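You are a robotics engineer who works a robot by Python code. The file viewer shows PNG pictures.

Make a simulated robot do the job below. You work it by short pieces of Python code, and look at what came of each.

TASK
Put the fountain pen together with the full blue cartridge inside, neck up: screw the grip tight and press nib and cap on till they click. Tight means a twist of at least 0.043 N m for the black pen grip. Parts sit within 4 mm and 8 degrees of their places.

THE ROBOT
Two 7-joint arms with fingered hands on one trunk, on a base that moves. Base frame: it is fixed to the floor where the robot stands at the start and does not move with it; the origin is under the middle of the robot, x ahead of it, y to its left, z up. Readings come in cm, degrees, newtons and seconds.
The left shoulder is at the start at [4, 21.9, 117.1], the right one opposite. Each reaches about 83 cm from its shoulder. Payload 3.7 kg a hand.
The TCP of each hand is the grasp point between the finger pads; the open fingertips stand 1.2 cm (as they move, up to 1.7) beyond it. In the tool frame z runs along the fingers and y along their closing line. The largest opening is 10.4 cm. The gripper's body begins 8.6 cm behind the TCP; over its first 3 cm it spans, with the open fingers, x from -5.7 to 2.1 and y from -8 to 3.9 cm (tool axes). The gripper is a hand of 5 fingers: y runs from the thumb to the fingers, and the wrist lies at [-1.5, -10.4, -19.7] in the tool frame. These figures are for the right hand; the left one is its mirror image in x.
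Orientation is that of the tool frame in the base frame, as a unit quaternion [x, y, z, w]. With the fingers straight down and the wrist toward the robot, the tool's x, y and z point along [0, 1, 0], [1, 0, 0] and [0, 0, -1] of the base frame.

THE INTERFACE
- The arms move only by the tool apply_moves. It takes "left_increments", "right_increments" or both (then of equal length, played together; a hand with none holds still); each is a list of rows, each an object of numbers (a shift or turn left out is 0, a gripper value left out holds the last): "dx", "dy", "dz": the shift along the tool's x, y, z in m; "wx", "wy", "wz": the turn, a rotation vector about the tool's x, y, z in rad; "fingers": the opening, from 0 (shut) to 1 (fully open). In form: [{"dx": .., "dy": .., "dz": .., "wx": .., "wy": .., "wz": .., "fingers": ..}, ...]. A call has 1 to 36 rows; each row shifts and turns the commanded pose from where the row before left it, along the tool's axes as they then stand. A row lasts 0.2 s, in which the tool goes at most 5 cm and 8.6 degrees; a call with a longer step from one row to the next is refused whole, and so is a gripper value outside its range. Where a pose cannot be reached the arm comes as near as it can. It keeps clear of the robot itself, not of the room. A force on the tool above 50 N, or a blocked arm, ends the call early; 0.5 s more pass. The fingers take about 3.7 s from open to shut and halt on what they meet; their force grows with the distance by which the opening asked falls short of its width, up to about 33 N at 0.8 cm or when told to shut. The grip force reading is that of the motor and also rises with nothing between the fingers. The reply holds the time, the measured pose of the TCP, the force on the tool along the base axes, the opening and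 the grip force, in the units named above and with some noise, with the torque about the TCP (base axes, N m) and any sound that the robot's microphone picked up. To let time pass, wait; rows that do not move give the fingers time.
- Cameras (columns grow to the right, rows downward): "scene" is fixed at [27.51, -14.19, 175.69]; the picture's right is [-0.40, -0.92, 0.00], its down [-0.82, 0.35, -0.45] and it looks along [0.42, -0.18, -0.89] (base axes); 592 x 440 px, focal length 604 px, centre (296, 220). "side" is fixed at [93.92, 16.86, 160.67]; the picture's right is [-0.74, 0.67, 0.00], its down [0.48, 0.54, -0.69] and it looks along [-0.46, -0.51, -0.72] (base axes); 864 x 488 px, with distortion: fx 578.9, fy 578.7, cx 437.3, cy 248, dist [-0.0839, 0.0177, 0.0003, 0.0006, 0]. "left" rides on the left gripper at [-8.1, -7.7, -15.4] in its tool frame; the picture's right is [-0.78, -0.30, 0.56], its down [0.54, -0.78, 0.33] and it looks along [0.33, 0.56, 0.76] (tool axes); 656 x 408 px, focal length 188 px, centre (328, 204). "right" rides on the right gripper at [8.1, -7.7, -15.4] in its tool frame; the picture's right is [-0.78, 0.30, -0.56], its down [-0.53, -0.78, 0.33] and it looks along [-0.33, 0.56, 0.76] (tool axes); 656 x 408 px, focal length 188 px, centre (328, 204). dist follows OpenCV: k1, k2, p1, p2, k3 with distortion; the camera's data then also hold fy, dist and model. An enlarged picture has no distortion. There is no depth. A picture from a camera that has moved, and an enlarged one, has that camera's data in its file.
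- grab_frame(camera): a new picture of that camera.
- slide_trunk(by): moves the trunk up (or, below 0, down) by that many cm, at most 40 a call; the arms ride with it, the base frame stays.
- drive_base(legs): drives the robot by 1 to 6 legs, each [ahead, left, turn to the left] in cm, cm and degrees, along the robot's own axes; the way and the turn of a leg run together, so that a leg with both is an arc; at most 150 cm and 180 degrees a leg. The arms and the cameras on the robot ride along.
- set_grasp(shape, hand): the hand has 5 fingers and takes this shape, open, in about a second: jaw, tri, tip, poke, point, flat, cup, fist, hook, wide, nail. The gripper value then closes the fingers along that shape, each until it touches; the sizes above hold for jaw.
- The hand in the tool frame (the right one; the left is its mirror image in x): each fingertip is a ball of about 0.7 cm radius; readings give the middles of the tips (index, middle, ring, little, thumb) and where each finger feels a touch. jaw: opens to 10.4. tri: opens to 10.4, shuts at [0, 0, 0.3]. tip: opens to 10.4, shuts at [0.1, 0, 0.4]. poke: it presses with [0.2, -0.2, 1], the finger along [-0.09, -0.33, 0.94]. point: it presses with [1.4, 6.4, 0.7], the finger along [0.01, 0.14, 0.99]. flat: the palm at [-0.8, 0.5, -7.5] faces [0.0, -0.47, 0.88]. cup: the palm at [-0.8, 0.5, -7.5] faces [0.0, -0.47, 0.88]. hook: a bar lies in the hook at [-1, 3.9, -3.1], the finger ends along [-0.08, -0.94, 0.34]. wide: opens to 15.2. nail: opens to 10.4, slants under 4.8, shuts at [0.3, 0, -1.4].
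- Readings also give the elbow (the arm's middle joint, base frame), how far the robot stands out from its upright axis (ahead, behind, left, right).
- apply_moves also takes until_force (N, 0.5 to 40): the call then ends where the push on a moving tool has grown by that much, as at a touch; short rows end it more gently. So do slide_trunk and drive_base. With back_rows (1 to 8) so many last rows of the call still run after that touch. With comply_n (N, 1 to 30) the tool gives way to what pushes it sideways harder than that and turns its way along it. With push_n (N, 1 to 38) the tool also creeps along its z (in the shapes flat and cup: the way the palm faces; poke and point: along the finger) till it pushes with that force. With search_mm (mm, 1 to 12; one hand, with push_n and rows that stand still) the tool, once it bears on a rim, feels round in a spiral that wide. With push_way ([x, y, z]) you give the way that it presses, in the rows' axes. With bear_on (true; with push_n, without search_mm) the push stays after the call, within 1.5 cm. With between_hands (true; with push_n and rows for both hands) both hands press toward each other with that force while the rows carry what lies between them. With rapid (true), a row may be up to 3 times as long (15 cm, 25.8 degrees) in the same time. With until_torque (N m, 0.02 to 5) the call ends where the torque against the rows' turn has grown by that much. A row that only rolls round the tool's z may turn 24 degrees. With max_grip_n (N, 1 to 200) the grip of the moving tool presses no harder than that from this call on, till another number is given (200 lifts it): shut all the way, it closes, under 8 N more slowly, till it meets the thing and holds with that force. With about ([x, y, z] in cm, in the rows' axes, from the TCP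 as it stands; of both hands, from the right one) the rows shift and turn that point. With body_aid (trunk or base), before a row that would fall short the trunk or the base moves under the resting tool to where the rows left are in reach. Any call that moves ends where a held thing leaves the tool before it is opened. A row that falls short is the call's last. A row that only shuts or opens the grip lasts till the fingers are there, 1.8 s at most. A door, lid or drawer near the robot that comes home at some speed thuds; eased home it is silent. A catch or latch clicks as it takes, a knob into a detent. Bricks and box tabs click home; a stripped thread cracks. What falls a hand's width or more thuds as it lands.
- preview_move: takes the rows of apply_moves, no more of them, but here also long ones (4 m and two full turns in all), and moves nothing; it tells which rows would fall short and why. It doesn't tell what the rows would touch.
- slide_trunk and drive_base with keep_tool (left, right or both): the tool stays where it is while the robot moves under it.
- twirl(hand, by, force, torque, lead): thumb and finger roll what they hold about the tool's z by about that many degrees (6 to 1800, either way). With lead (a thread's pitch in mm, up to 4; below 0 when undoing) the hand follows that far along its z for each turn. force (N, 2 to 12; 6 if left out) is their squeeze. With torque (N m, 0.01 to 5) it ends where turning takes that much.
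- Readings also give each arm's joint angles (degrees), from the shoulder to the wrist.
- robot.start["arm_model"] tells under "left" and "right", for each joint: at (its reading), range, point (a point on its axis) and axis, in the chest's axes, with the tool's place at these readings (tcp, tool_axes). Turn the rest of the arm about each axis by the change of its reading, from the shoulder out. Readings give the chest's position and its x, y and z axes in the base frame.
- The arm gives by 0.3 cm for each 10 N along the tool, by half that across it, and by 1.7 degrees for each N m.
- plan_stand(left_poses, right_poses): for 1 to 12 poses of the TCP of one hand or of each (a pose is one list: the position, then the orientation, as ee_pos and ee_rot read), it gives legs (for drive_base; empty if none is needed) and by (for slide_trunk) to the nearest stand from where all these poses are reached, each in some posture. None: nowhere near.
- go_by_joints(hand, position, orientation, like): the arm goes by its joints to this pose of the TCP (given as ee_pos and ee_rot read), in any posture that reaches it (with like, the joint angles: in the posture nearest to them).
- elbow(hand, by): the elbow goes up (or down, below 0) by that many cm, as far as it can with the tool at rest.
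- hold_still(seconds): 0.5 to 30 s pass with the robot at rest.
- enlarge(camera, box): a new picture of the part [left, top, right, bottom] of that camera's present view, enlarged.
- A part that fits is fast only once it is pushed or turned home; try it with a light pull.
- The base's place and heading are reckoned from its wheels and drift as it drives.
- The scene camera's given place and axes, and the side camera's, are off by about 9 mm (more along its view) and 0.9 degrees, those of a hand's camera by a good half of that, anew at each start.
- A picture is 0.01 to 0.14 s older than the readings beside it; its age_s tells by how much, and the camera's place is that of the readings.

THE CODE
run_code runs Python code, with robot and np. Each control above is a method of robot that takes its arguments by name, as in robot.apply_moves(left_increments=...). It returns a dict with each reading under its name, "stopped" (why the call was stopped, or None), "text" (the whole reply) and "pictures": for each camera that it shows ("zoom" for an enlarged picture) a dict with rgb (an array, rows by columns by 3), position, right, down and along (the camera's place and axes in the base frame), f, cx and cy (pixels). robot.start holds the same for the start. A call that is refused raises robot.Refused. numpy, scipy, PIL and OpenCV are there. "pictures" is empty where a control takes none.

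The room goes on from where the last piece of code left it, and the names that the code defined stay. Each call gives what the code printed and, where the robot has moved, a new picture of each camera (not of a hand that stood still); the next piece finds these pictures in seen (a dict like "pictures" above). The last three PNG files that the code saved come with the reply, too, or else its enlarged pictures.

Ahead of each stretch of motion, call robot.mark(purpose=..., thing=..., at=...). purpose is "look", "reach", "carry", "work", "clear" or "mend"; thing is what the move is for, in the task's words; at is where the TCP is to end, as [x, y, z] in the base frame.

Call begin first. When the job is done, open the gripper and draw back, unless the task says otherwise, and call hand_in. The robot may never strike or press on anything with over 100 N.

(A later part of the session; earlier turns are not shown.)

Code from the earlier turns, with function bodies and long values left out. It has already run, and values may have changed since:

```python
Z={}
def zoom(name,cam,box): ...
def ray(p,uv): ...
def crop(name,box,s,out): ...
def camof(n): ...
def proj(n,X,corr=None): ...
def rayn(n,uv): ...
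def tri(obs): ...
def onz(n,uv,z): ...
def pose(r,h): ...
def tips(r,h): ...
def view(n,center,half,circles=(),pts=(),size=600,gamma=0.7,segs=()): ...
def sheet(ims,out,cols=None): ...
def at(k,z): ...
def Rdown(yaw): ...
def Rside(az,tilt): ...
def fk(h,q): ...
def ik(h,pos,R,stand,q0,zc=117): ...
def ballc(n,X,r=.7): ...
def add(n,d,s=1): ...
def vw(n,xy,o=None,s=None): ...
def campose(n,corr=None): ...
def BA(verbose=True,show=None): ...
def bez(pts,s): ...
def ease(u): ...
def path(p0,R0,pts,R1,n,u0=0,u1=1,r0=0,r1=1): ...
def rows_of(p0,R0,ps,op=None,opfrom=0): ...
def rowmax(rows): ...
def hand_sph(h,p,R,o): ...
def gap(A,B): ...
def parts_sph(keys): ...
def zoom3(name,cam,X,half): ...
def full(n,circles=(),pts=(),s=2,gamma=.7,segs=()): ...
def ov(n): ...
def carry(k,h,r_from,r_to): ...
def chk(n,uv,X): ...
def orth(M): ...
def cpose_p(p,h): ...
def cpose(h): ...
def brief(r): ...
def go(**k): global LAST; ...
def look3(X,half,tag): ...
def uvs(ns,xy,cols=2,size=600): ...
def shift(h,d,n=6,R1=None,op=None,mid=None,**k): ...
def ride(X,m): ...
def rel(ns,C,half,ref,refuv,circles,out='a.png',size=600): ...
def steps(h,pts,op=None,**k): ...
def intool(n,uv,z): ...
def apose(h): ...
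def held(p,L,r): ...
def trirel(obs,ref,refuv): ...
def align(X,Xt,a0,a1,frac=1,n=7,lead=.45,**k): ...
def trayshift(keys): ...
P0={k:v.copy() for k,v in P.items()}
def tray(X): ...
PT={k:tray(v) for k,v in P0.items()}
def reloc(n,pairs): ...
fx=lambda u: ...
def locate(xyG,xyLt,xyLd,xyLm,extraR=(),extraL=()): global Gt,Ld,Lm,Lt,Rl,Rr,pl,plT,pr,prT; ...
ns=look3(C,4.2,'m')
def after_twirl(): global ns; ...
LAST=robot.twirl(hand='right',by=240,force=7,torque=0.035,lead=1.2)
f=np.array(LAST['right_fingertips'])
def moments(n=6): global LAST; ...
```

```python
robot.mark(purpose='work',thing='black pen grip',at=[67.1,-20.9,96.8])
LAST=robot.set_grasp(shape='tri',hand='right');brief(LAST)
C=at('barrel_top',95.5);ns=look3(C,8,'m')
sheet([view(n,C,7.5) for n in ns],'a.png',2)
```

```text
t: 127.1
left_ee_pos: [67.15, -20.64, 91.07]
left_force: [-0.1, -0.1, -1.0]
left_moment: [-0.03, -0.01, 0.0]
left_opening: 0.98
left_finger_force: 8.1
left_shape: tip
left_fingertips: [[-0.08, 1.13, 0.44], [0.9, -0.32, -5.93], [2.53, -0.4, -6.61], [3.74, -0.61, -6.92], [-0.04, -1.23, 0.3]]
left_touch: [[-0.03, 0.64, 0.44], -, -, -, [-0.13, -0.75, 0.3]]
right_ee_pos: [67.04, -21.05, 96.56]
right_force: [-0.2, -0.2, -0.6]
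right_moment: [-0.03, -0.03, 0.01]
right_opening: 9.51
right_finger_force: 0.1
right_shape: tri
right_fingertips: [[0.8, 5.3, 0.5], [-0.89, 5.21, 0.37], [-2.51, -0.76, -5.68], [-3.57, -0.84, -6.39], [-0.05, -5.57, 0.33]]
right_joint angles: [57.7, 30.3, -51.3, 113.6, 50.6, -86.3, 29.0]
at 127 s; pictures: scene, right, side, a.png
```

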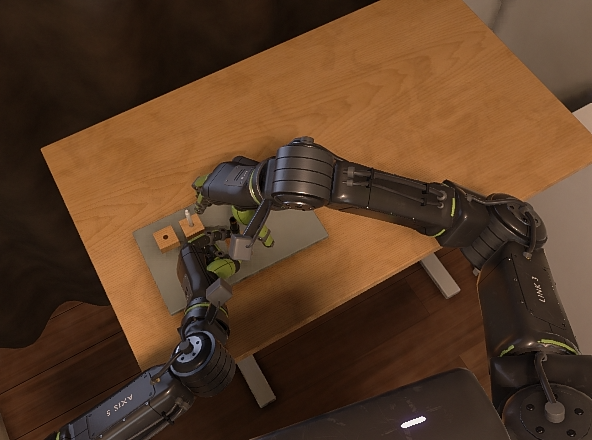

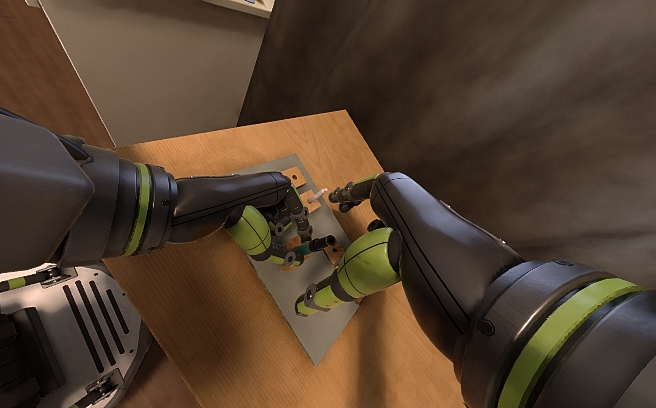

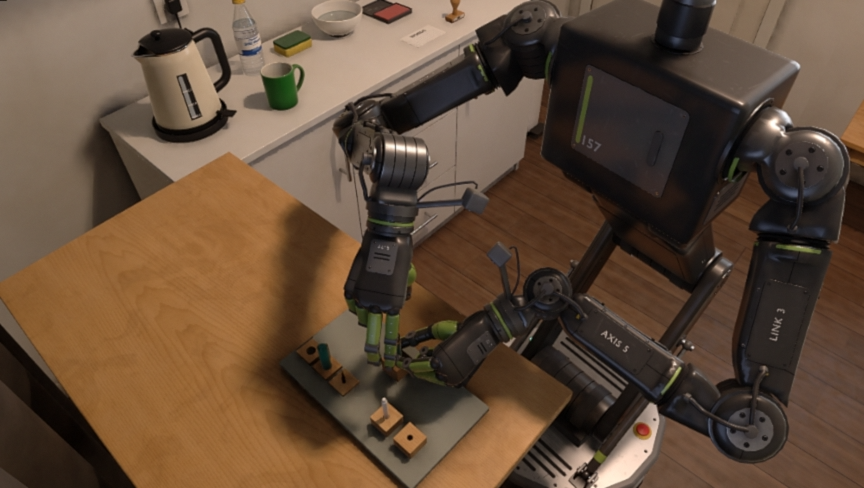

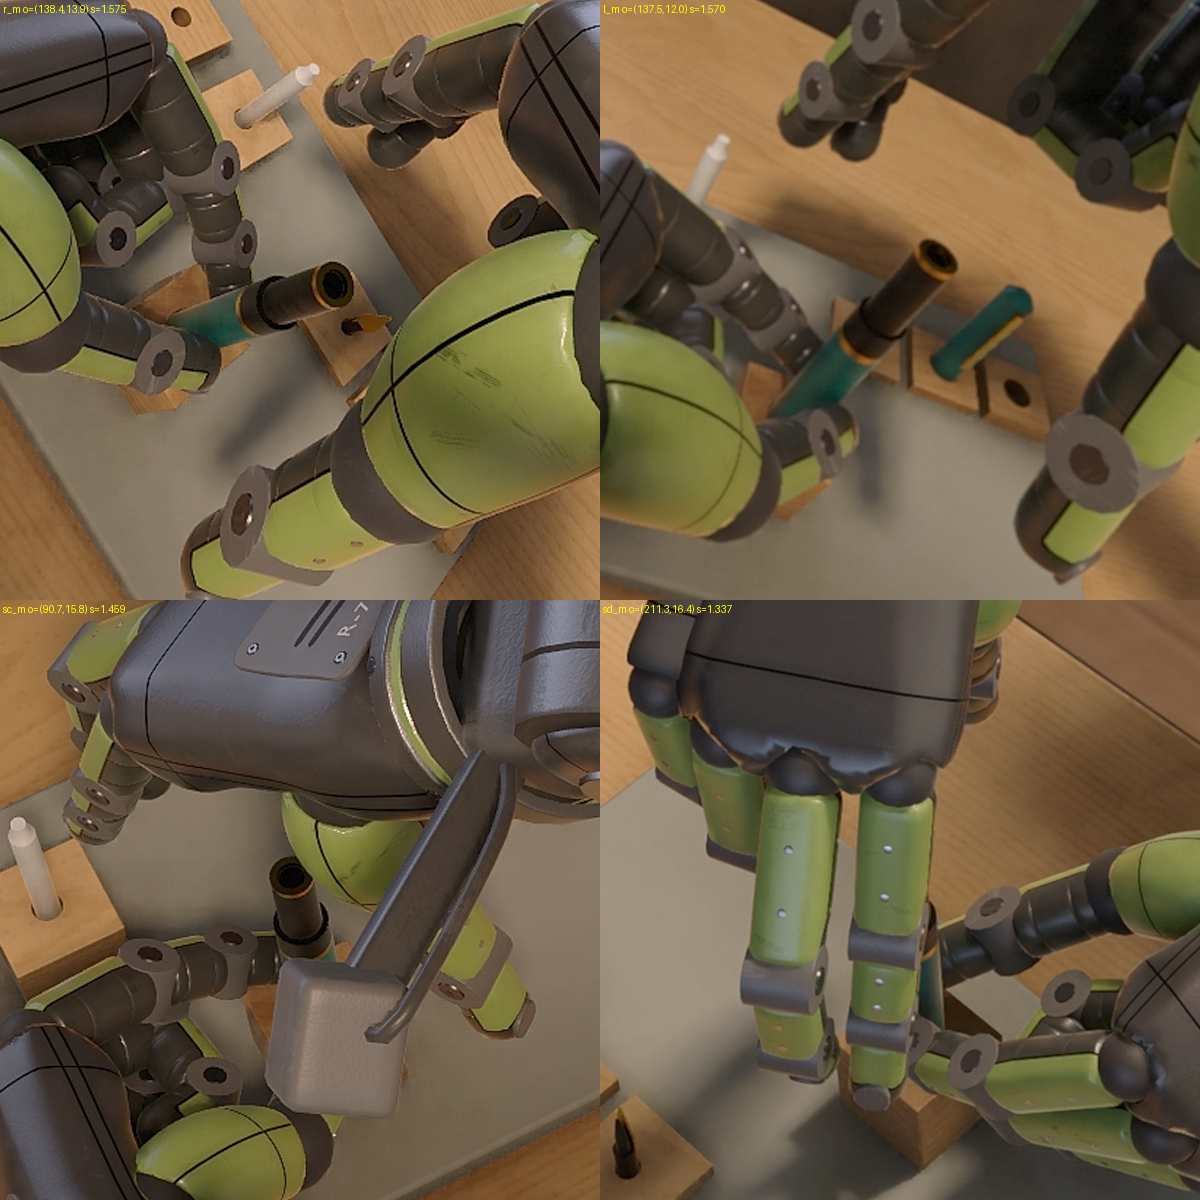

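```python
GZ=97.35
gu=uvs(ns,[(336,284),(937,257),(291,876),None]);G2=onz('sc_m',gu['sc_m'],GZ);print(G2,intool('r_m',gu['r_m'],-.7))
pr,Rr=cpose('right');prT=G2-Rr.apply(intool('r_m',gu['r_m'],-.7))
Rw=Rdown(90);d=G2-Rw.apply([-.05,.18,-.65])-prT;print(d)
ps=path(pr,Rr,[pr+d],Rw,17,u0=.25)
go(right_increments=rows_of(pr,Rr,ps,1.8))
C=at('barrel_top',95);ns=look3(C,4.2,'m');p,R=cpose('right')
sheet([view(n,C,4,pts=[G2 if n[0]!='r' else p+R.apply([-.05,.18,-.65])]) for n in ns],'a.png',2)
```

```text
[ 67.19816623 -20.84649465  97.35      ] [ 0.0125369   0.15342365 -0.7       ]
[ 0.06435995 -0.08170482  0.05068242]
t: 132.3
left_ee_pos: [67.16, -20.65, 91.09]
left_force: [0.0, -0.2, -0.3]
left_moment: [-0.01, -0.03, -0.03]
left_opening: 0.98
left_finger_force: 8.4
left_shape: tip
left_fingertips: [[-0.08, 1.13, 0.44], [0.9, -0.32, -5.93], [2.53, -0.4, -6.61], [3.74, -0.61, -6.92], [-0.04, -1.23, 0.3]]
left_touch: [[-0.07, 0.54, 0.35], -, -, -, [-0.07, -0.72, 0.28]]
right_ee_pos: [67.0, -20.96, 96.52]
right_force: [-0.1, 0.3, 0.0]
right_moment: [-0.02, 0.01, 0.0]
right_opening: 1.87
right_finger_force: 0.1
right_shape: tri
right_fingertips: [[0.88, 1.66, 0.42], [-0.87, 1.6, 0.47], [-2.48, -0.69, -5.64], [-3.71, -0.82, -6.23], [0.11, -1.71, 0.31]]
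right_joint angles: [62.3, 27.4, -49.3, 91.4, 87.0, -86.2, -36.8]
right joints allow a turn about the tool's z of: [200.0, -130.0]
at 132 s; pictures: scene, right, side, a.png
```

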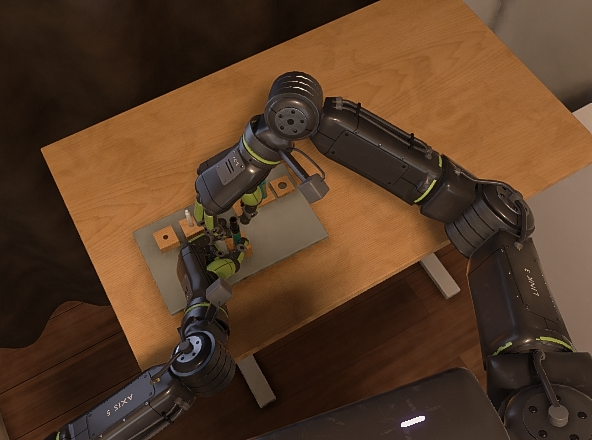

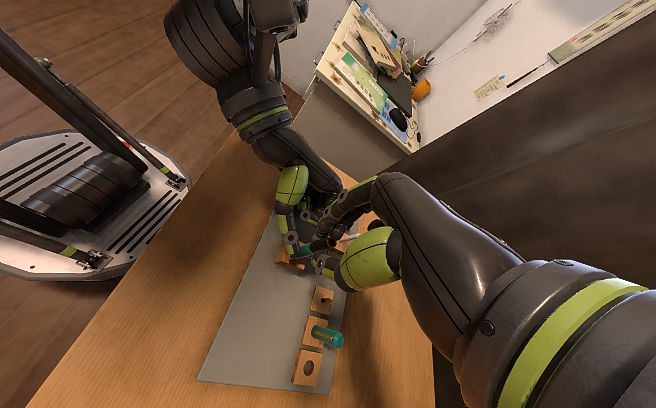

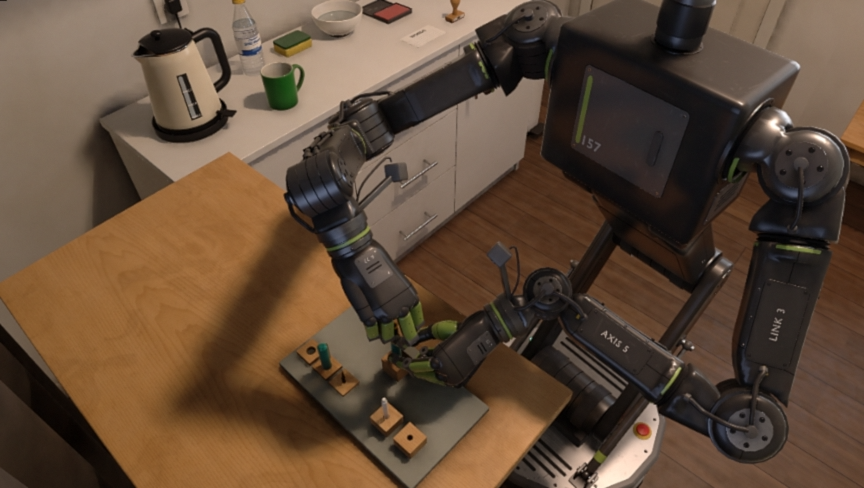

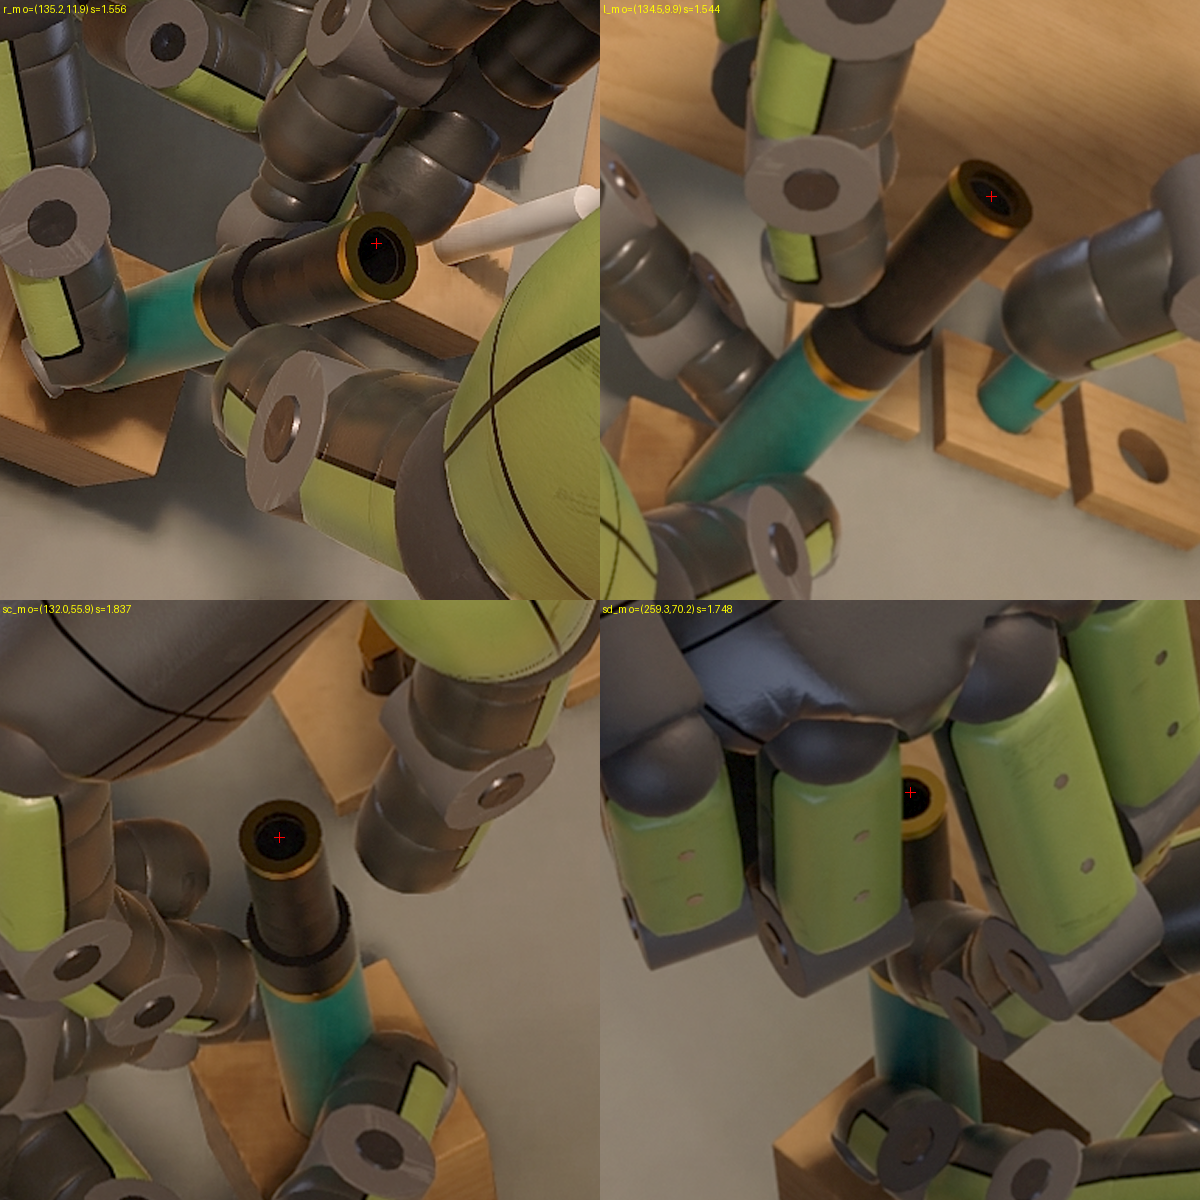

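```python
print(intool('r_m',uvs(ns,[(382,255)])['r_m'],-.7))
go(right_increments=[{'fingers':0}],max_grip_n=16)
C=at('barrel_top',95);ns=look3(C,4.2,'m');p,R=cpose('right')
sheet([view(n,C,4,pts=[G2 if n[0]!='r' else p+R.apply([-.05,.18,-.65])]) for n in ns],'a.png',2)
```

```text
[-0.14172179  0.0569589  -0.7       ]
t: 134.0
left_ee_pos: [67.16, -20.64, 91.12]
left_force: [-0.3, 1.0, -0.4]
left_mean force: [-0.2, 0.2, 0.03]
left_moment: [0.0, 0.01, -0.05]
left_opening: 0.98
left_finger_force: 8.2
left_shape: tip
left_fingertips: [[-0.08, 1.13, 0.44], [0.9, -0.32, -5.93], [2.53, -0.4, -6.61], [3.74, -0.61, -6.92], [0.08, -1.21, 0.36]]
left_touch: [[-0.11, 0.58, 0.44], -, -, -, [-0.02, -0.73, 0.29]]
right_ee_pos: [67.0, -20.97, 96.5]
right_force: [-0.4, -0.1, 0.1]
right_mean force: [0.04, -0.09, -0.02]
right_moment: [0.0, -0.04, 0.0]
right_opening: 0.48
right_finger_force: 12.5
right_shape: tri
right_fingertips: [[0.81, 0.62, 0.29], [-0.93, 0.78, 0.39], [-2.46, -0.71, -6.07], [-3.57, -0.79, -6.63], [-0.04, -0.9, 0.22]]
right_touch: [[0.41, 0.32, 0.32], [-0.51, 0.49, 0.37], -, -, [-0.08, -0.36, 0.22]]
right_joint angles: [62.2, 27.5, -49.3, 91.4, 87.0, -86.2, -36.7]
right joints allow a turn about the tool's z of: [200.0, -130.0]
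at 134 s; pictures: scene, right, side, a.png
```

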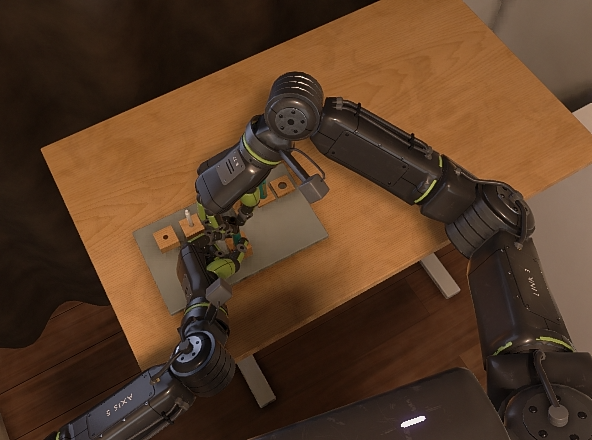

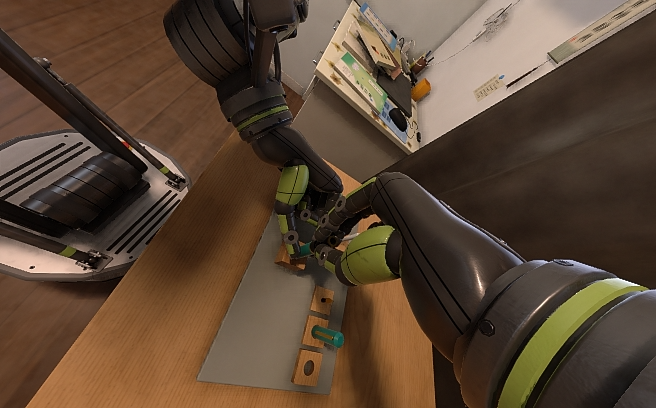

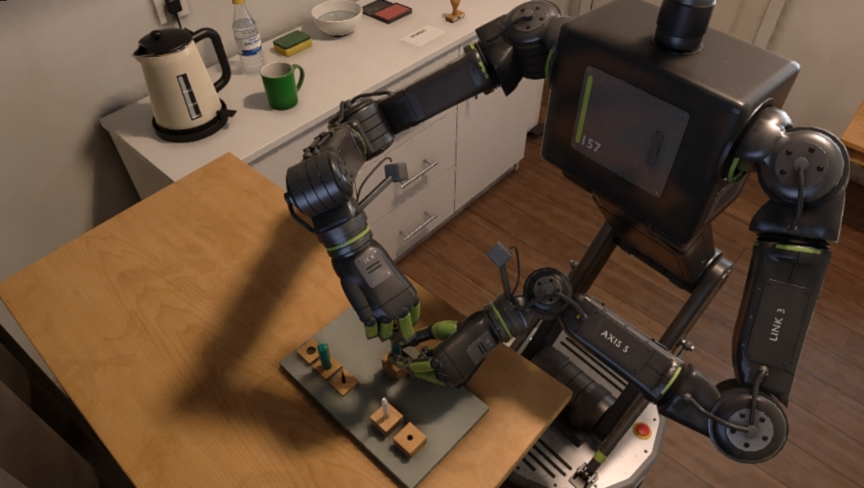

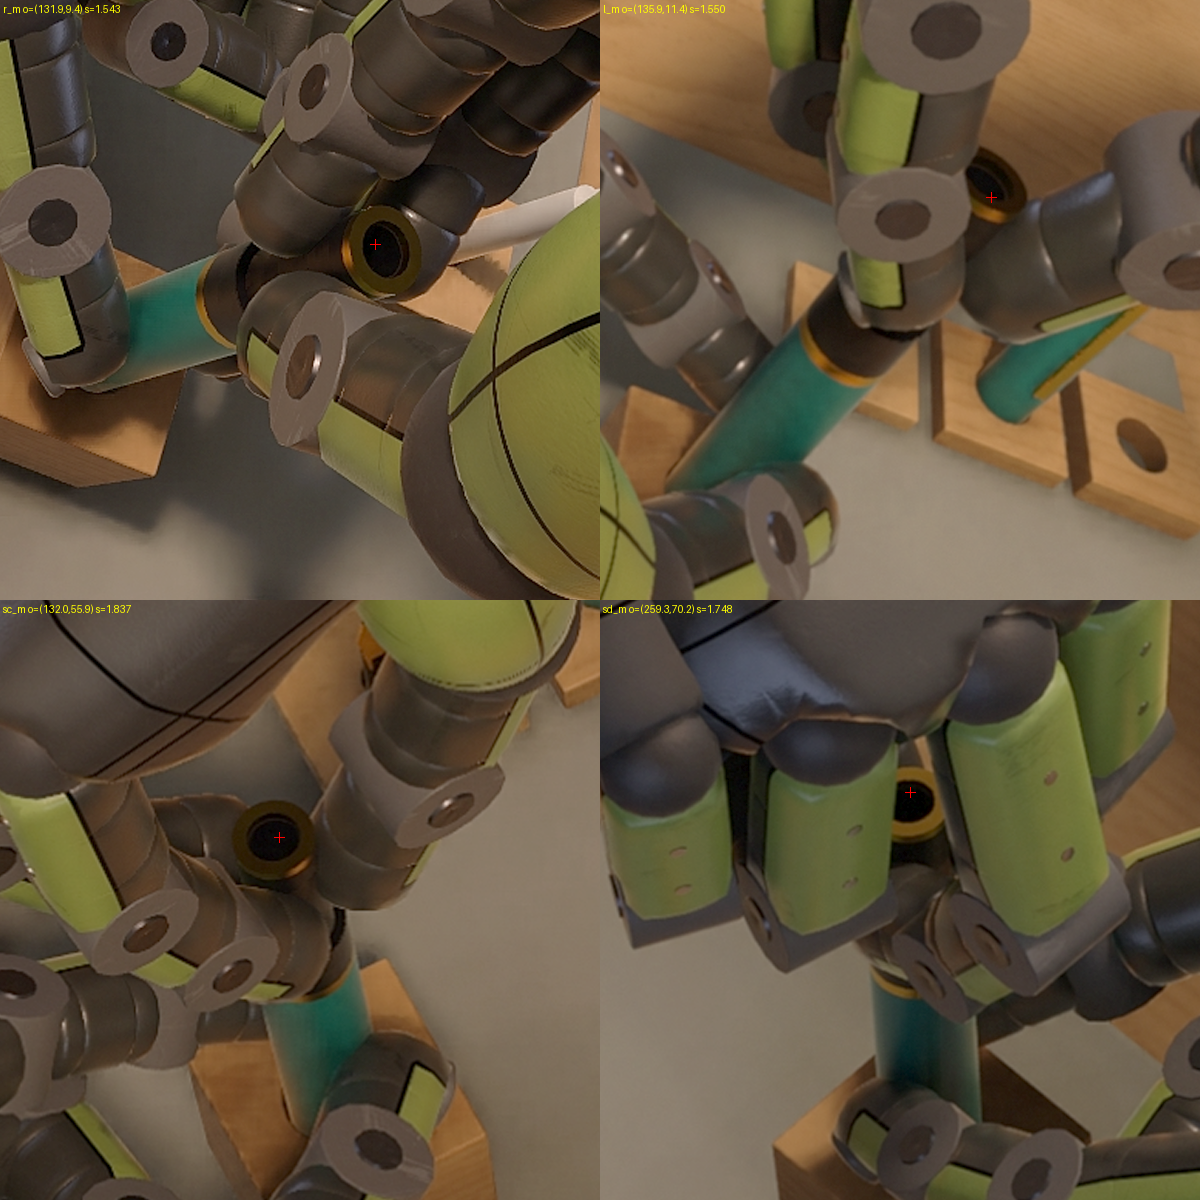

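```python
go(right_increments=[{'wz':float(np.radians(a))} for a in [1.5,2.5]+[3]*9],until_torque=0.06,about=[-.08,.12,0])
print(LAST['stopped'],np.degrees((cpose('right')[1]*Rw.inv()).as_rotvec()))
C=at('barrel_top',95);ns=look3(C,4.2,'m');p,R=cpose('right')
sheet([view(n,C,4,pts=[G2 if n[0]!='r' else p+R.apply([-.05,.18,-.65])]) for n in ns],'a.png',2)
```

```text
t: 136.5
left_ee_pos: [67.16, -20.65, 91.11]
left_force: [-0.1, 0.7, 0.9]
left_moment: [-0.03, -0.01, -0.02]
left_opening: 1.03
left_finger_force: 8.1
left_shape: tip
left_fingertips: [[-0.08, 1.13, 0.44], [0.9, -0.32, -5.93], [2.53, -0.4, -6.61], [3.74, -0.61, -6.92], [0.07, -1.17, 0.17]]
left_touch: [[-0.08, 0.62, 0.28], -, -, -, [-0.05, -0.69, 0.32]]
right_ee_pos: [66.95, -20.92, 96.55]
right_force: [0.0, 0.1, 0.3]
right_moment: [-0.01, -0.04, 0.02]
right_opening: 0.2
right_finger_force: 15.8
right_shape: tri
right_fingertips: [[0.92, 0.26, 0.33], [-0.75, 0.94, 0.38], [-2.58, -0.43, -6.66], [-3.76, -0.56, -7.12], [-0.12, -0.93, 0.2]]
right_touch: [[0.39, 0.37, 0.3], [-0.5, 0.65, 0.63], -, -, [-0.21, -0.32, 0.22]]
right_joint angles: [59.9, 32.1, -51.0, 105.6, 69.2, -79.4, 0.4]
right joints allow a turn about the tool's z of: [170.0, -160.0]
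None [ -0.20966438   0.26347231 -30.61826432]
at 136 s; pictures: scene, right, side, a.png
```

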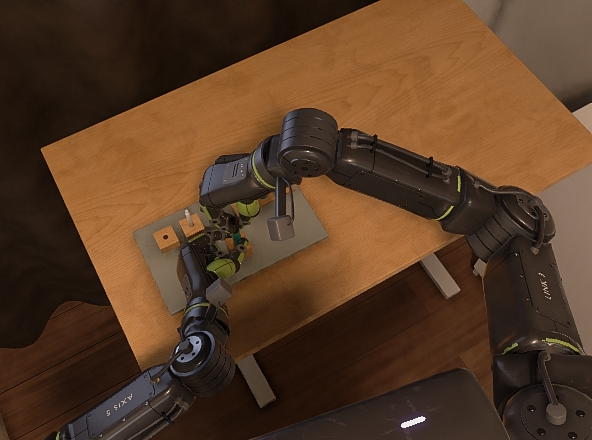

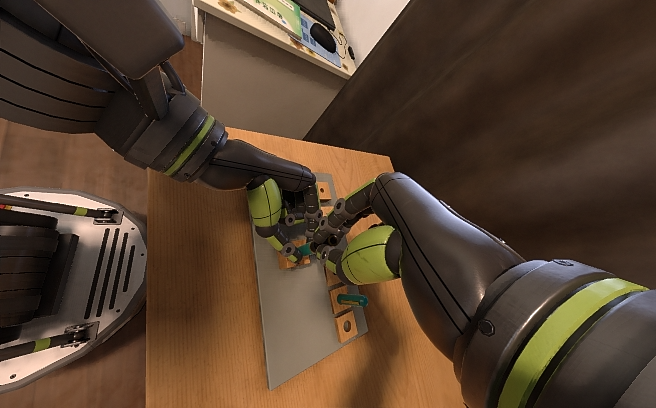

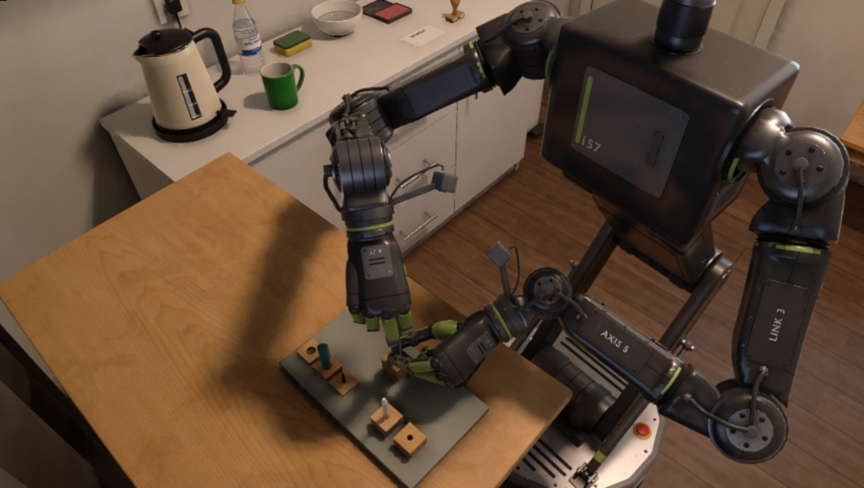

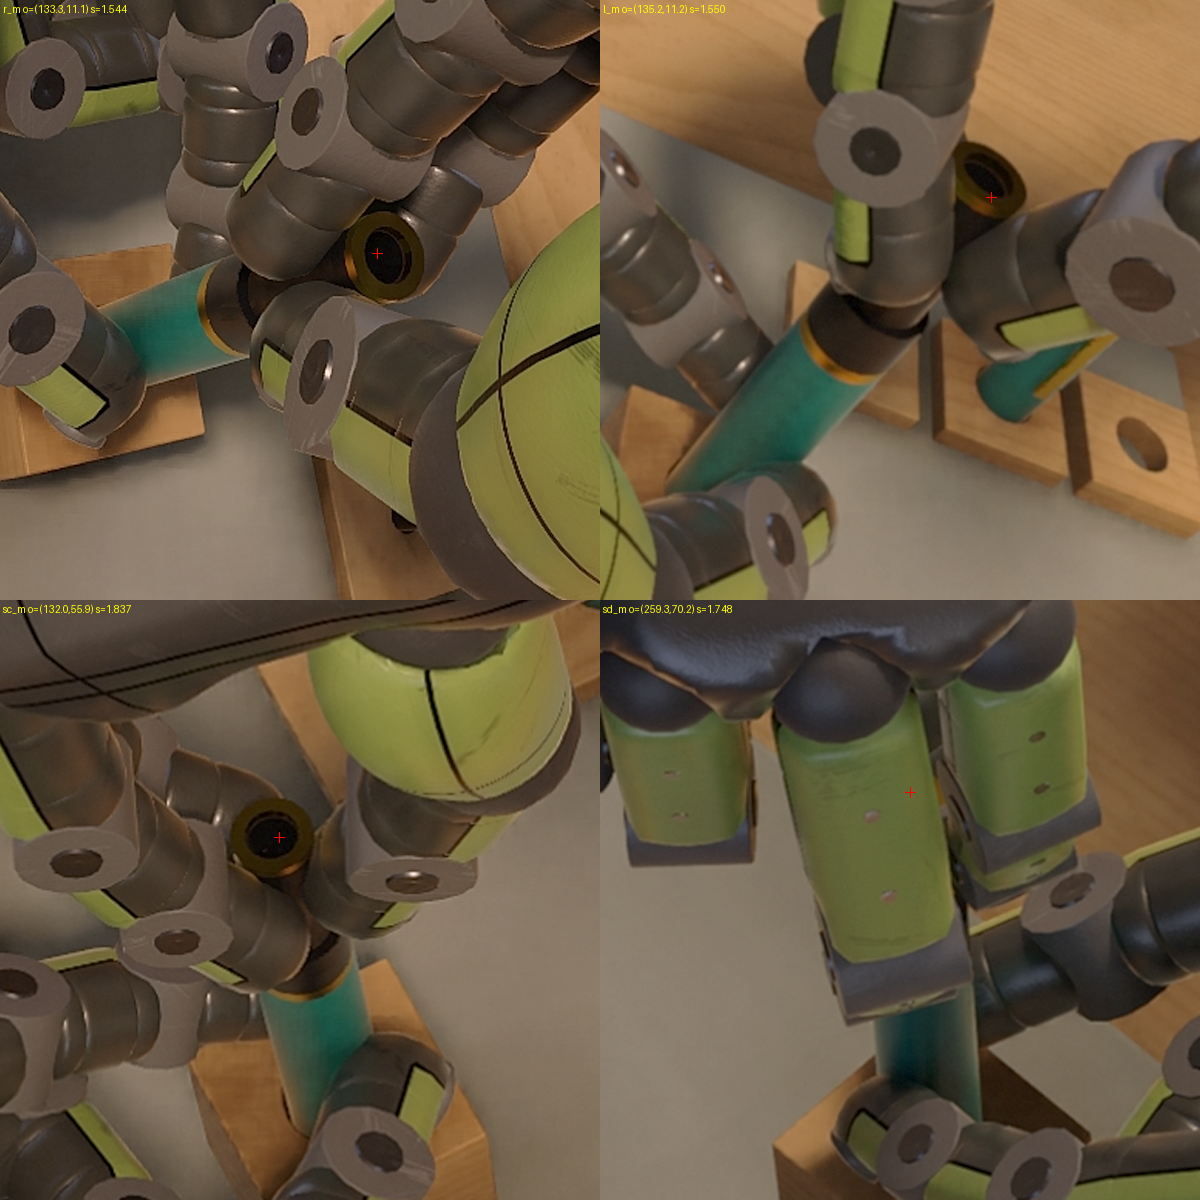

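```python
np.set_printoptions(suppress=True,linewidth=150)
moments(6);brief(LAST)
```

```text
[[ 0.01 -0.01  0.03 -0.05 -0.01 -0.01 15.7   7.9 ]
 [ 0.05 -0.03  0.04 -0.03  0.01 -0.06 15.4   7.8 ]
 [ 0.02 -0.02  0.08 -0.03  0.03 -0.06 16.1   7.7 ]
 [-0.02 -0.07 -0.01 -0.06  0.   -0.03 16.3   8.5 ]
 [ 0.02 -0.03  0.04  0.02 -0.01 -0.03 15.7   7.5 ]
 [ 0.07 -0.06  0.03 -0.02  0.02 -0.05 16.6   7.4 ]] 
mean [ 0.025 -0.037  0.035 -0.028  0.007 -0.04  15.967  7.8  ]
t: 139.5
left_ee_pos: [67.0, -20.63, 91.22]
left_force: [-0.8, 0.0, 1.6]
left_mean force: [-1.17, -0.27, 1.46]
left_moment: [-0.02, 0.02, -0.05]
left_opening: 1.02
left_finger_force: 7.4
left_shape: tip
left_fingertips: [[-0.08, 1.13, 0.44], [0.9, -0.32, -5.93], [2.53, -0.4, -6.61], [3.74, -0.61, -6.92], [0.07, -1.17, 0.17]]
left_touch: [[0.03, 0.52, 0.33], -, -, -, [0.06, -0.7, 0.34]]
right_ee_pos: [67.08, -20.82, 96.66]
right_force: [1.0, 0.3, -0.3]
right_mean force: [0.8, 0.55, -0.33]
right_moment: [0.07, -0.06, 0.03]
right_opening: 0.35
right_finger_force: 16.6
right_shape: tri
right_fingertips: [[0.9, 0.34, 0.29], [-0.44, 0.93, 0.36], [-2.58, -0.43, -6.66], [-3.76, -0.56, -7.12], [0.01, -0.91, 0.26]]
right_touch: [[0.48, 0.34, 0.26], [-0.33, 0.6, 0.58], -, -, [0.0, -0.39, 0.23]]
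right_joint angles: [59.9, 32.1, -51.0, 105.9, 68.9, -79.4, 0.9]
at 140 s; pictures: scene, side
```

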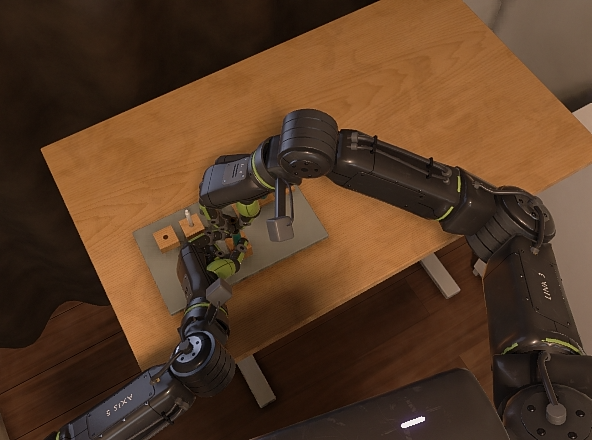

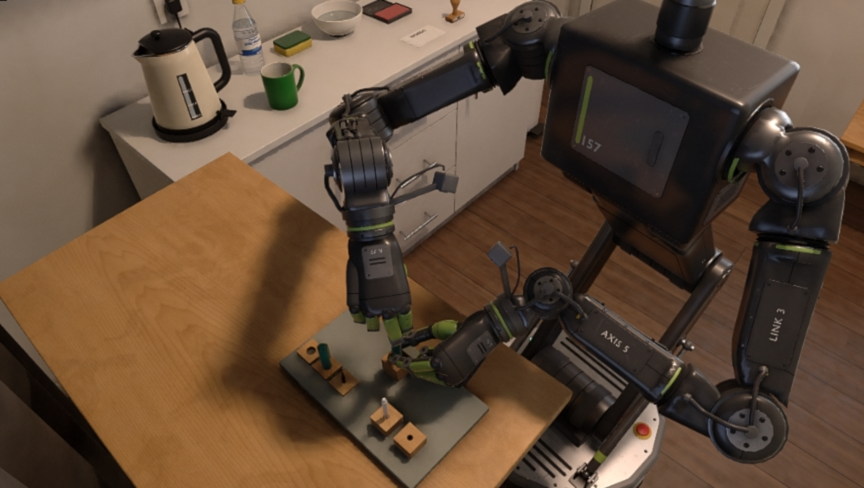

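```python
go(right_increments=[{'wz':float(np.radians(a))} for a in [1.5,2.5]+[3]*7],until_torque=0.022,about=[0,.1,0])
print(LAST['stopped'],np.degrees((cpose('right')[1]*Rw.inv()).as_rotvec()))
moments(4);brief(LAST)
C=at('barrel_top',95);ns=look3(C,5,'m');p,R=cpose('right')
sheet([view(n,C,4.8,pts=[G2 if n[0]!='r' else p+R.apply([-.05,.18,-.65])]) for n in ns],'a.png',2)
```

```text
t: 141.0
left_ee_pos: [67.01, -20.63, 91.17]
left_force: [0.1, 0.2, 0.1]
left_moment: [-0.01, 0.02, -0.03]
left_opening: 0.95
left_finger_force: 7.4
left_shape: tip
left_fingertips: [[-0.08, 1.13, 0.44], [0.9, -0.32, -5.93], [2.53, -0.4, -6.61], [3.74, -0.61, -6.92], [0.03, -1.18, 0.27]]
left_touch: [[-0.13, 0.7, 0.34], -, -, -, [-0.1, -0.74, 0.29]]
right_ee_pos: [67.05, -20.9, 96.56]
right_force: [1.2, 0.4, -1.0]
right_moment: [-0.01, -0.06, 0.05]
right_opening: 0.3
right_finger_force: 16.2
right_shape: tri
right_fingertips: [[0.9, 0.34, 0.29], [-0.44, 0.93, 0.36], [-2.58, -0.43, -6.66], [-3.76, -0.56, -7.12], [0.01, -0.91, 0.26]]
right_touch: [[0.57, 0.33, 0.32], [-0.23, 0.61, 0.6], -, -, [-0.02, -0.38, 0.22]]
right_joint angles: [59.4, 32.1, -51.5, 108.5, 63.3, -80.1, 10.1]
right joints allow a turn about the tool's z of: [160.0, -170.0]
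stopped in row 4 (right hand): the torque grew by the amount asked; the commanded pose is now the measured one
stopped in row 4 (right hand): the torque grew by the amount asked; the commanded pose is now the measured one [ -0.17966951   0.19427857 -38.48695301]
[[ 0.05 -0.04  0.03  0.    0.02 -0.06 16.2   7.6 ]
 [ 0.03 -0.05  0.04  0.01  0.   -0.08 15.5   7.9 ]
 [ 0.04 -0.03  0.06  0.   -0.02 -0.09 16.    7.9 ]
 [ 0.05 -0.02  0.05  0.01  0.02 -0.04 15.2   8.6 ]] 
mean [ 0.042 -0.035  0.045  0.005  0.005 -0.068 15.725  8.   ]
t: 143.1
left_ee_pos: [67.0, -20.63, 91.18]
left_force: [-0.4, 0.3, 0.6]
left_mean force: [-0.8, 0.18, -0.14]
left_moment: [0.01, 0.02, -0.04]
left_opening: 0.95
left_finger_force: 8.6
left_shape: tip
left_fingertips: [[-0.08, 1.13, 0.44], [0.9, -0.32, -5.93], [2.53, -0.4, -6.61], [3.74, -0.61, -6.92], [0.03, -1.18, 0.27]]
left_touch: [[-0.06, 0.78, 0.32], -, -, -, [-0.01, -0.64, 0.34]]
right_ee_pos: [67.04, -20.9, 96.56]
right_force: [0.5, -0.3, 0.2]
right_mean force: [0.36, 0.29, -0.04]
right_moment: [0.05, -0.02, 0.05]
right_opening: 0.34
right_finger_force: 15.2
right_shape: tri
right_fingertips: [[0.96, 0.49, 0.32], [-0.44, 0.93, 0.36], [-2.58, -0.43, -6.66], [-3.76, -0.56, -7.12], [0.02, -0.87, 0.18]]
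right_touch: [[0.56, 0.22, 0.33], [-0.22, 0.65, 0.65], -, -, [0.05, -0.4, 0.26]]
right_joint angles: [59.4, 32.1, -51.5, 108.5, 63.3, -80.1, 10.1]
at 143 s; pictures: scene, right, side, a.png
```

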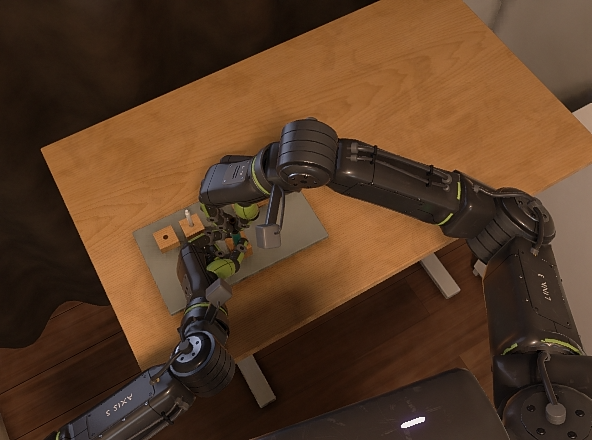

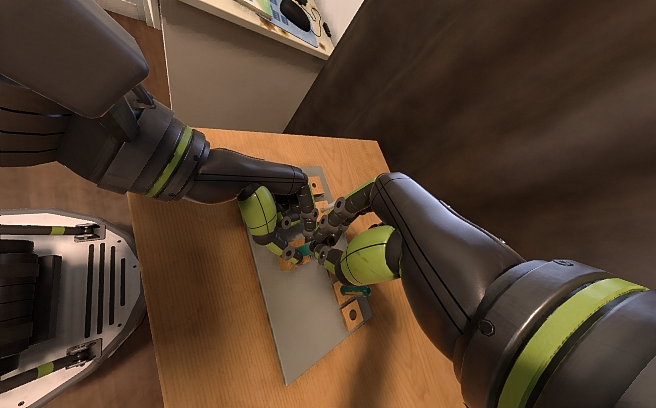

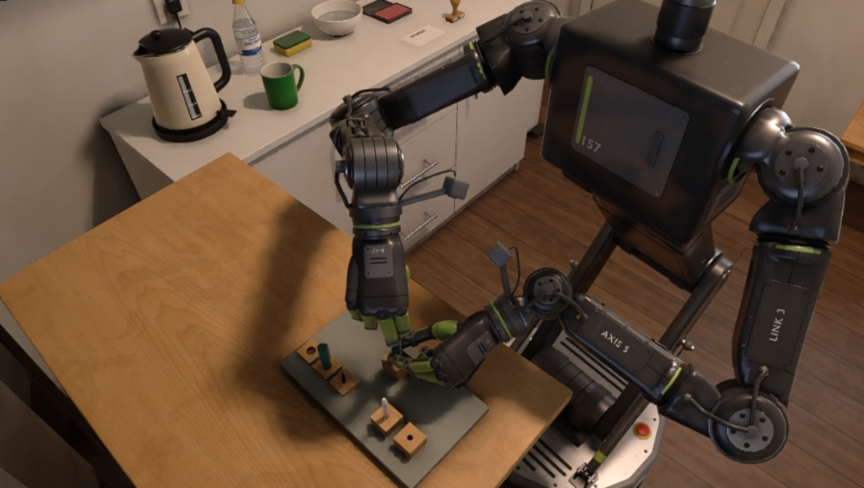

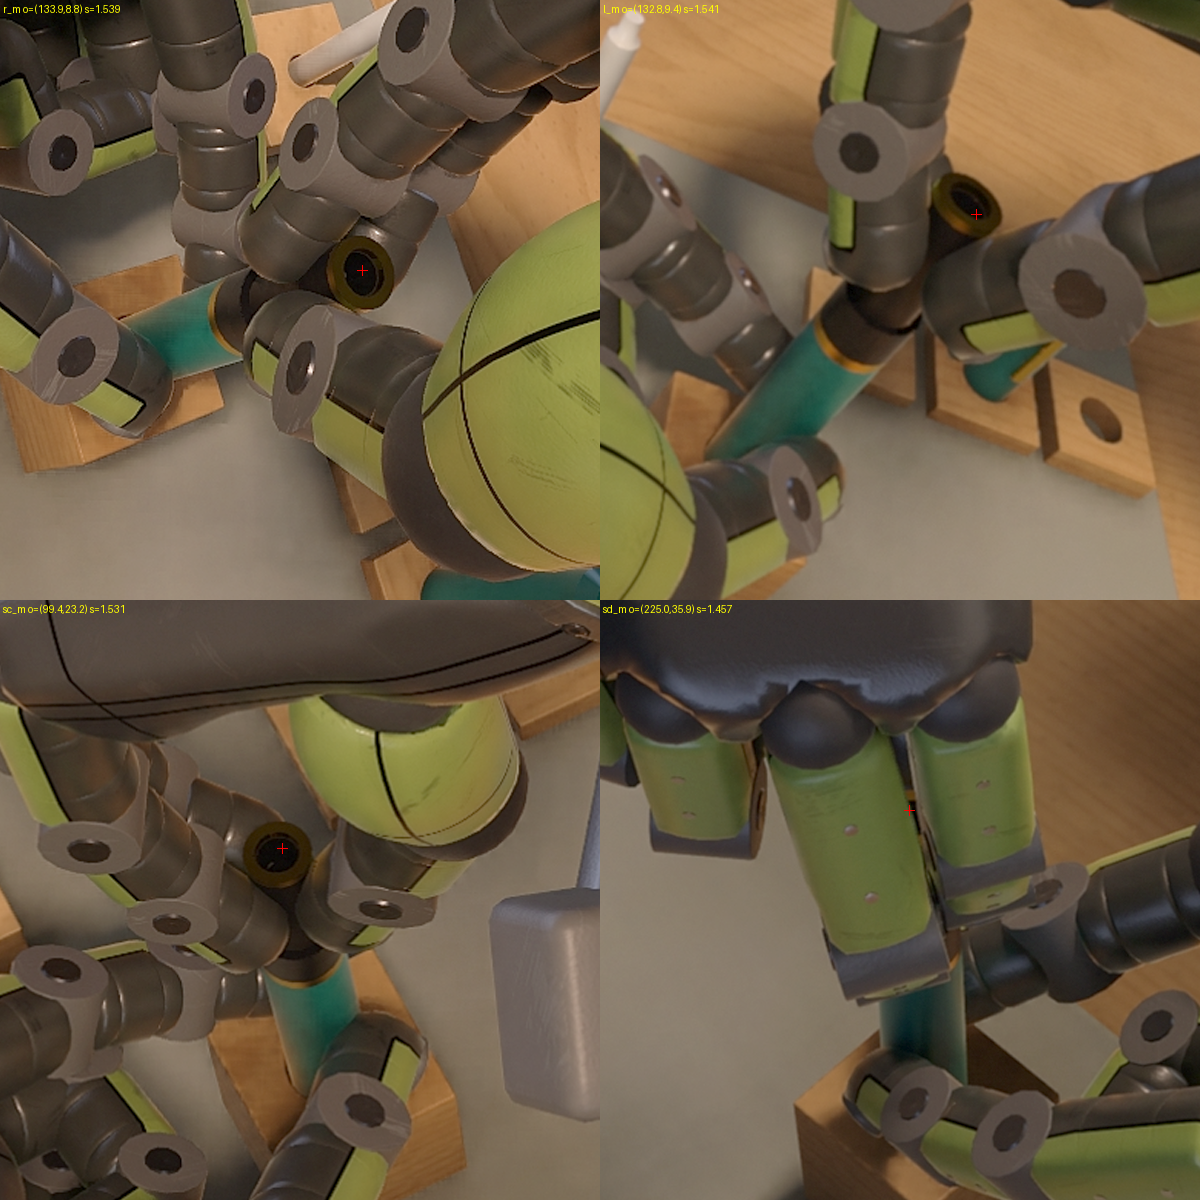

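```python
go(right_increments=[{'wz':float(np.radians(a))} for a in [1.2,1.6,1.6,1.2]],until_torque=0.03,about=[0,.1,0])
print(LAST['stopped'],np.degrees((cpose('right')[1]*Rw.inv()).as_rotvec()))
moments(5);brief(LAST)
```

```text
t: 144.3
left_ee_pos: [67.0, -20.62, 91.22]
left_force: [-2.4, -1.6, 1.5]
left_moment: [0.0, -0.02, -0.02]
left_opening: 0.69
left_finger_force: 8.0
left_shape: tip
left_fingertips: [[-0.16, 1.0, 0.41], [0.9, -0.32, -5.93], [2.53, -0.4, -6.61], [3.74, -0.61, -6.92], [-0.1, -1.27, 0.27]]
left_touch: [[-0.11, 0.52, 0.35], -, -, -, [-0.1, -0.79, 0.39]]
right_ee_pos: [67.09, -20.59, 96.41]
right_force: [1.8, 4.2, 0.1]
right_moment: [-0.02, -0.03, 0.03]
right_opening: 0.2
right_finger_force: 16.2
right_shape: tri
right_fingertips: [[0.78, 0.89, 0.38], [-0.8, 0.44, 0.18], [-2.58, -0.43, -6.66], [-3.76, -0.56, -7.12], [0.79, 0.09, -0.02]]
right_touch: [-, [-0.66, 0.01, 0.22], -, -, -]
right_joint angles: [59.0, 31.8, -51.9, 110.5, 59.0, -81.3, 17.0]
right joints allow a turn about the tool's z of: [170.0, -180.0]
None [  0.07318833   0.01912485 -43.88656296]
[[-0.03 -0.03  0.01  0.03  0.   -0.02 15.7   8.1 ]
 [ 0.   -0.04 -0.04  0.   -0.02 -0.03 16.2   8.1 ]
 [-0.01 -0.06  0.01  0.03 -0.02 -0.04 16.    8.  ]
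 [-0.01 -0.04 -0.01 -0.02 -0.04 -0.03 16.2   8.  ]
 [-0.02 -0.04  0.02 -0.01 -0.01 -0.04 16.2   8.4 ]] 
mean [-0.014 -0.042 -0.002  0.006 -0.018 -0.032 16.06   8.12 ]
t: 146.8
left_ee_pos: [67.01, -20.63, 91.22]
left_force: [-1.6, -2.3, 1.7]
left_mean force: [-0.79, -2.23, 1.8]
left_moment: [-0.01, -0.01, -0.04]
left_opening: 0.75
left_finger_force: 8.4
left_shape: tip
left_fingertips: [[-0.16, 1.0, 0.41], [0.9, -0.32, -5.93], [2.53, -0.4, -6.61], [3.74, -0.61, -6.92], [-0.07, -1.36, 0.34]]
left_touch: [[-0.14, 0.47, 0.41], -, -, -, [-0.09, -0.82, 0.32]]
right_ee_pos: [67.11, -20.58, 96.42]
right_force: [2.5, 5.0, 0.5]
right_mean force: [2.52, 5.16, -0.41]
right_moment: [-0.02, -0.04, 0.02]
right_opening: 0.13
right_finger_force: 16.2
right_shape: tri
right_fingertips: [[1.04, 0.95, 0.47], [-0.8, 0.44, 0.18], [-2.58, -0.43, -6.66], [-3.76, -0.56, -7.12], [0.79, 0.09, -0.02]]
right_touch: [-, [-0.61, 0.02, 0.2], -, -, -]
right_joint angles: [59.0, 31.7, -51.9, 110.5, 59.0, -81.3, 17.0]
at 147 s; pictures: scene, right, side
```

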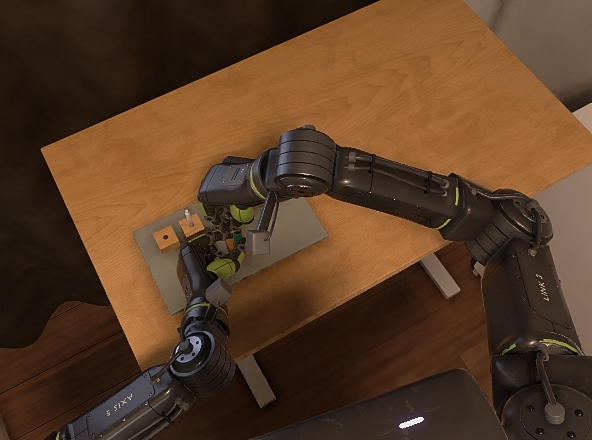

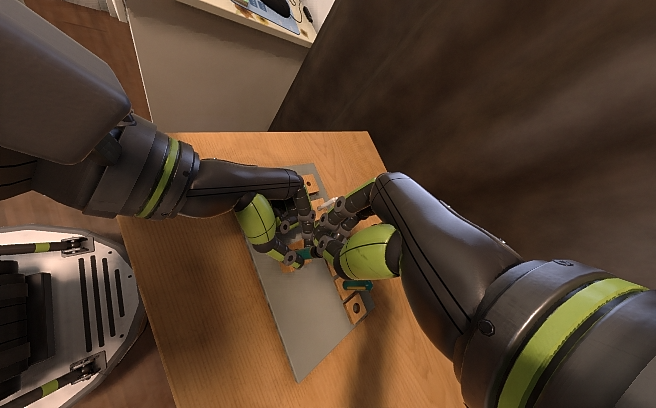

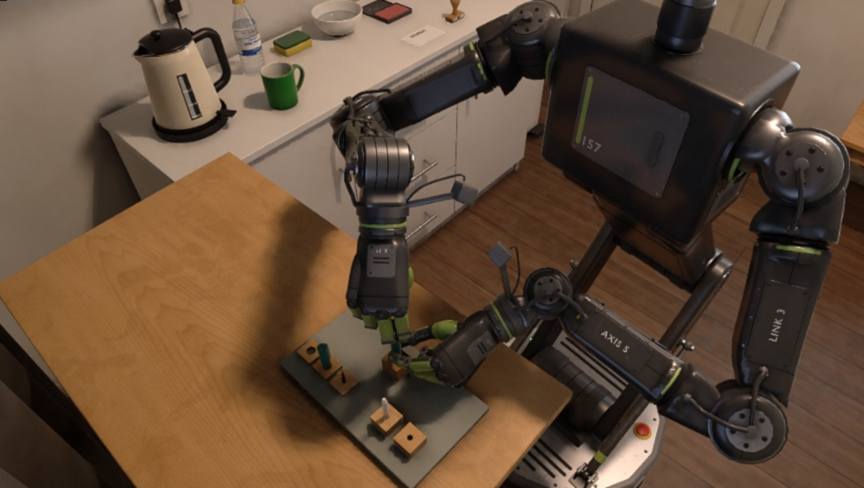

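```python
a_=onz('sc_a',vw(0,(247,300),(98,175.7),4.056),88.4);b_=onz('sc_a',vw(0,(346,254),(98,175.7),4.056),88.4);print(a_,b_,np.degrees(np.arctan2(*(a_-b_)[1::-1]))-90,np.linalg.norm(a_-b_))
NB=tray((P0['nb+-']+P0['nb++']+P0['nb-+']+P0['nb--'])/4);print(NB,PT['nib_tip'],PT['cap_top'])
robot.mark(purpose='clear',thing='black pen grip',at=[67.1,-20.9,99.5])
go(right_increments=[{'fingers':2.6/10.4}])
C=at('barrel_top',94);ns=look3(C,5,'m')
sheet([view(n,C,4.8,pts=[G2]) for n in ns],'a.png',2)
```

```text
[ 74.51746781 -23.94040141  88.4       ] [ 74.57800529 -24.67331537  88.4       ] 4.721817771054091 0.7354098555441466
[ 74.67545133 -24.23491368  86.60091655] [ 74.52806687 -24.25949637  89.46987144] [ 75.01678679 -28.05179263  92.08870315]
t: 148.5
left_ee_pos: [67.02, -20.62, 91.18]
left_force: [-0.3, -1.4, 1.2]
left_mean force: [-0.1, -0.91, 1.09]
left_moment: [-0.02, 0.0, -0.02]
left_opening: 0.74
left_finger_force: 7.8
left_shape: tip
left_fingertips: [[-0.16, 1.0, 0.41], [0.9, -0.32, -5.93], [2.53, -0.4, -6.61], [3.74, -0.61, -6.92], [0.0, -1.22, 0.27]]
left_touch: [[-0.08, 0.58, 0.39], -, -, -, [-0.02, -0.71, 0.3]]
right_ee_pos: [67.0, -20.7, 96.5]
right_force: [0.0, 0.2, -0.1]
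right_mean force: [1.0, 1.68, 0.08]
right_moment: [-0.02, 0.01, 0.04]
right_opening: 2.73
right_finger_force: 0.2
right_shape: tri
right_fingertips: [[0.91, 1.98, 0.46], [-0.72, 2.0, 0.46], [-2.53, -0.67, -5.61], [-3.72, -0.85, -6.17], [-0.04, -2.1, 0.26]]
right_joint angles: [59.1, 31.7, -51.9, 110.5, 59.0, -81.4, 17.0]
right joints allow a turn about the tool's z of: [170.0, -180.0]
at 149 s; pictures: scene, right, side, a.png
```

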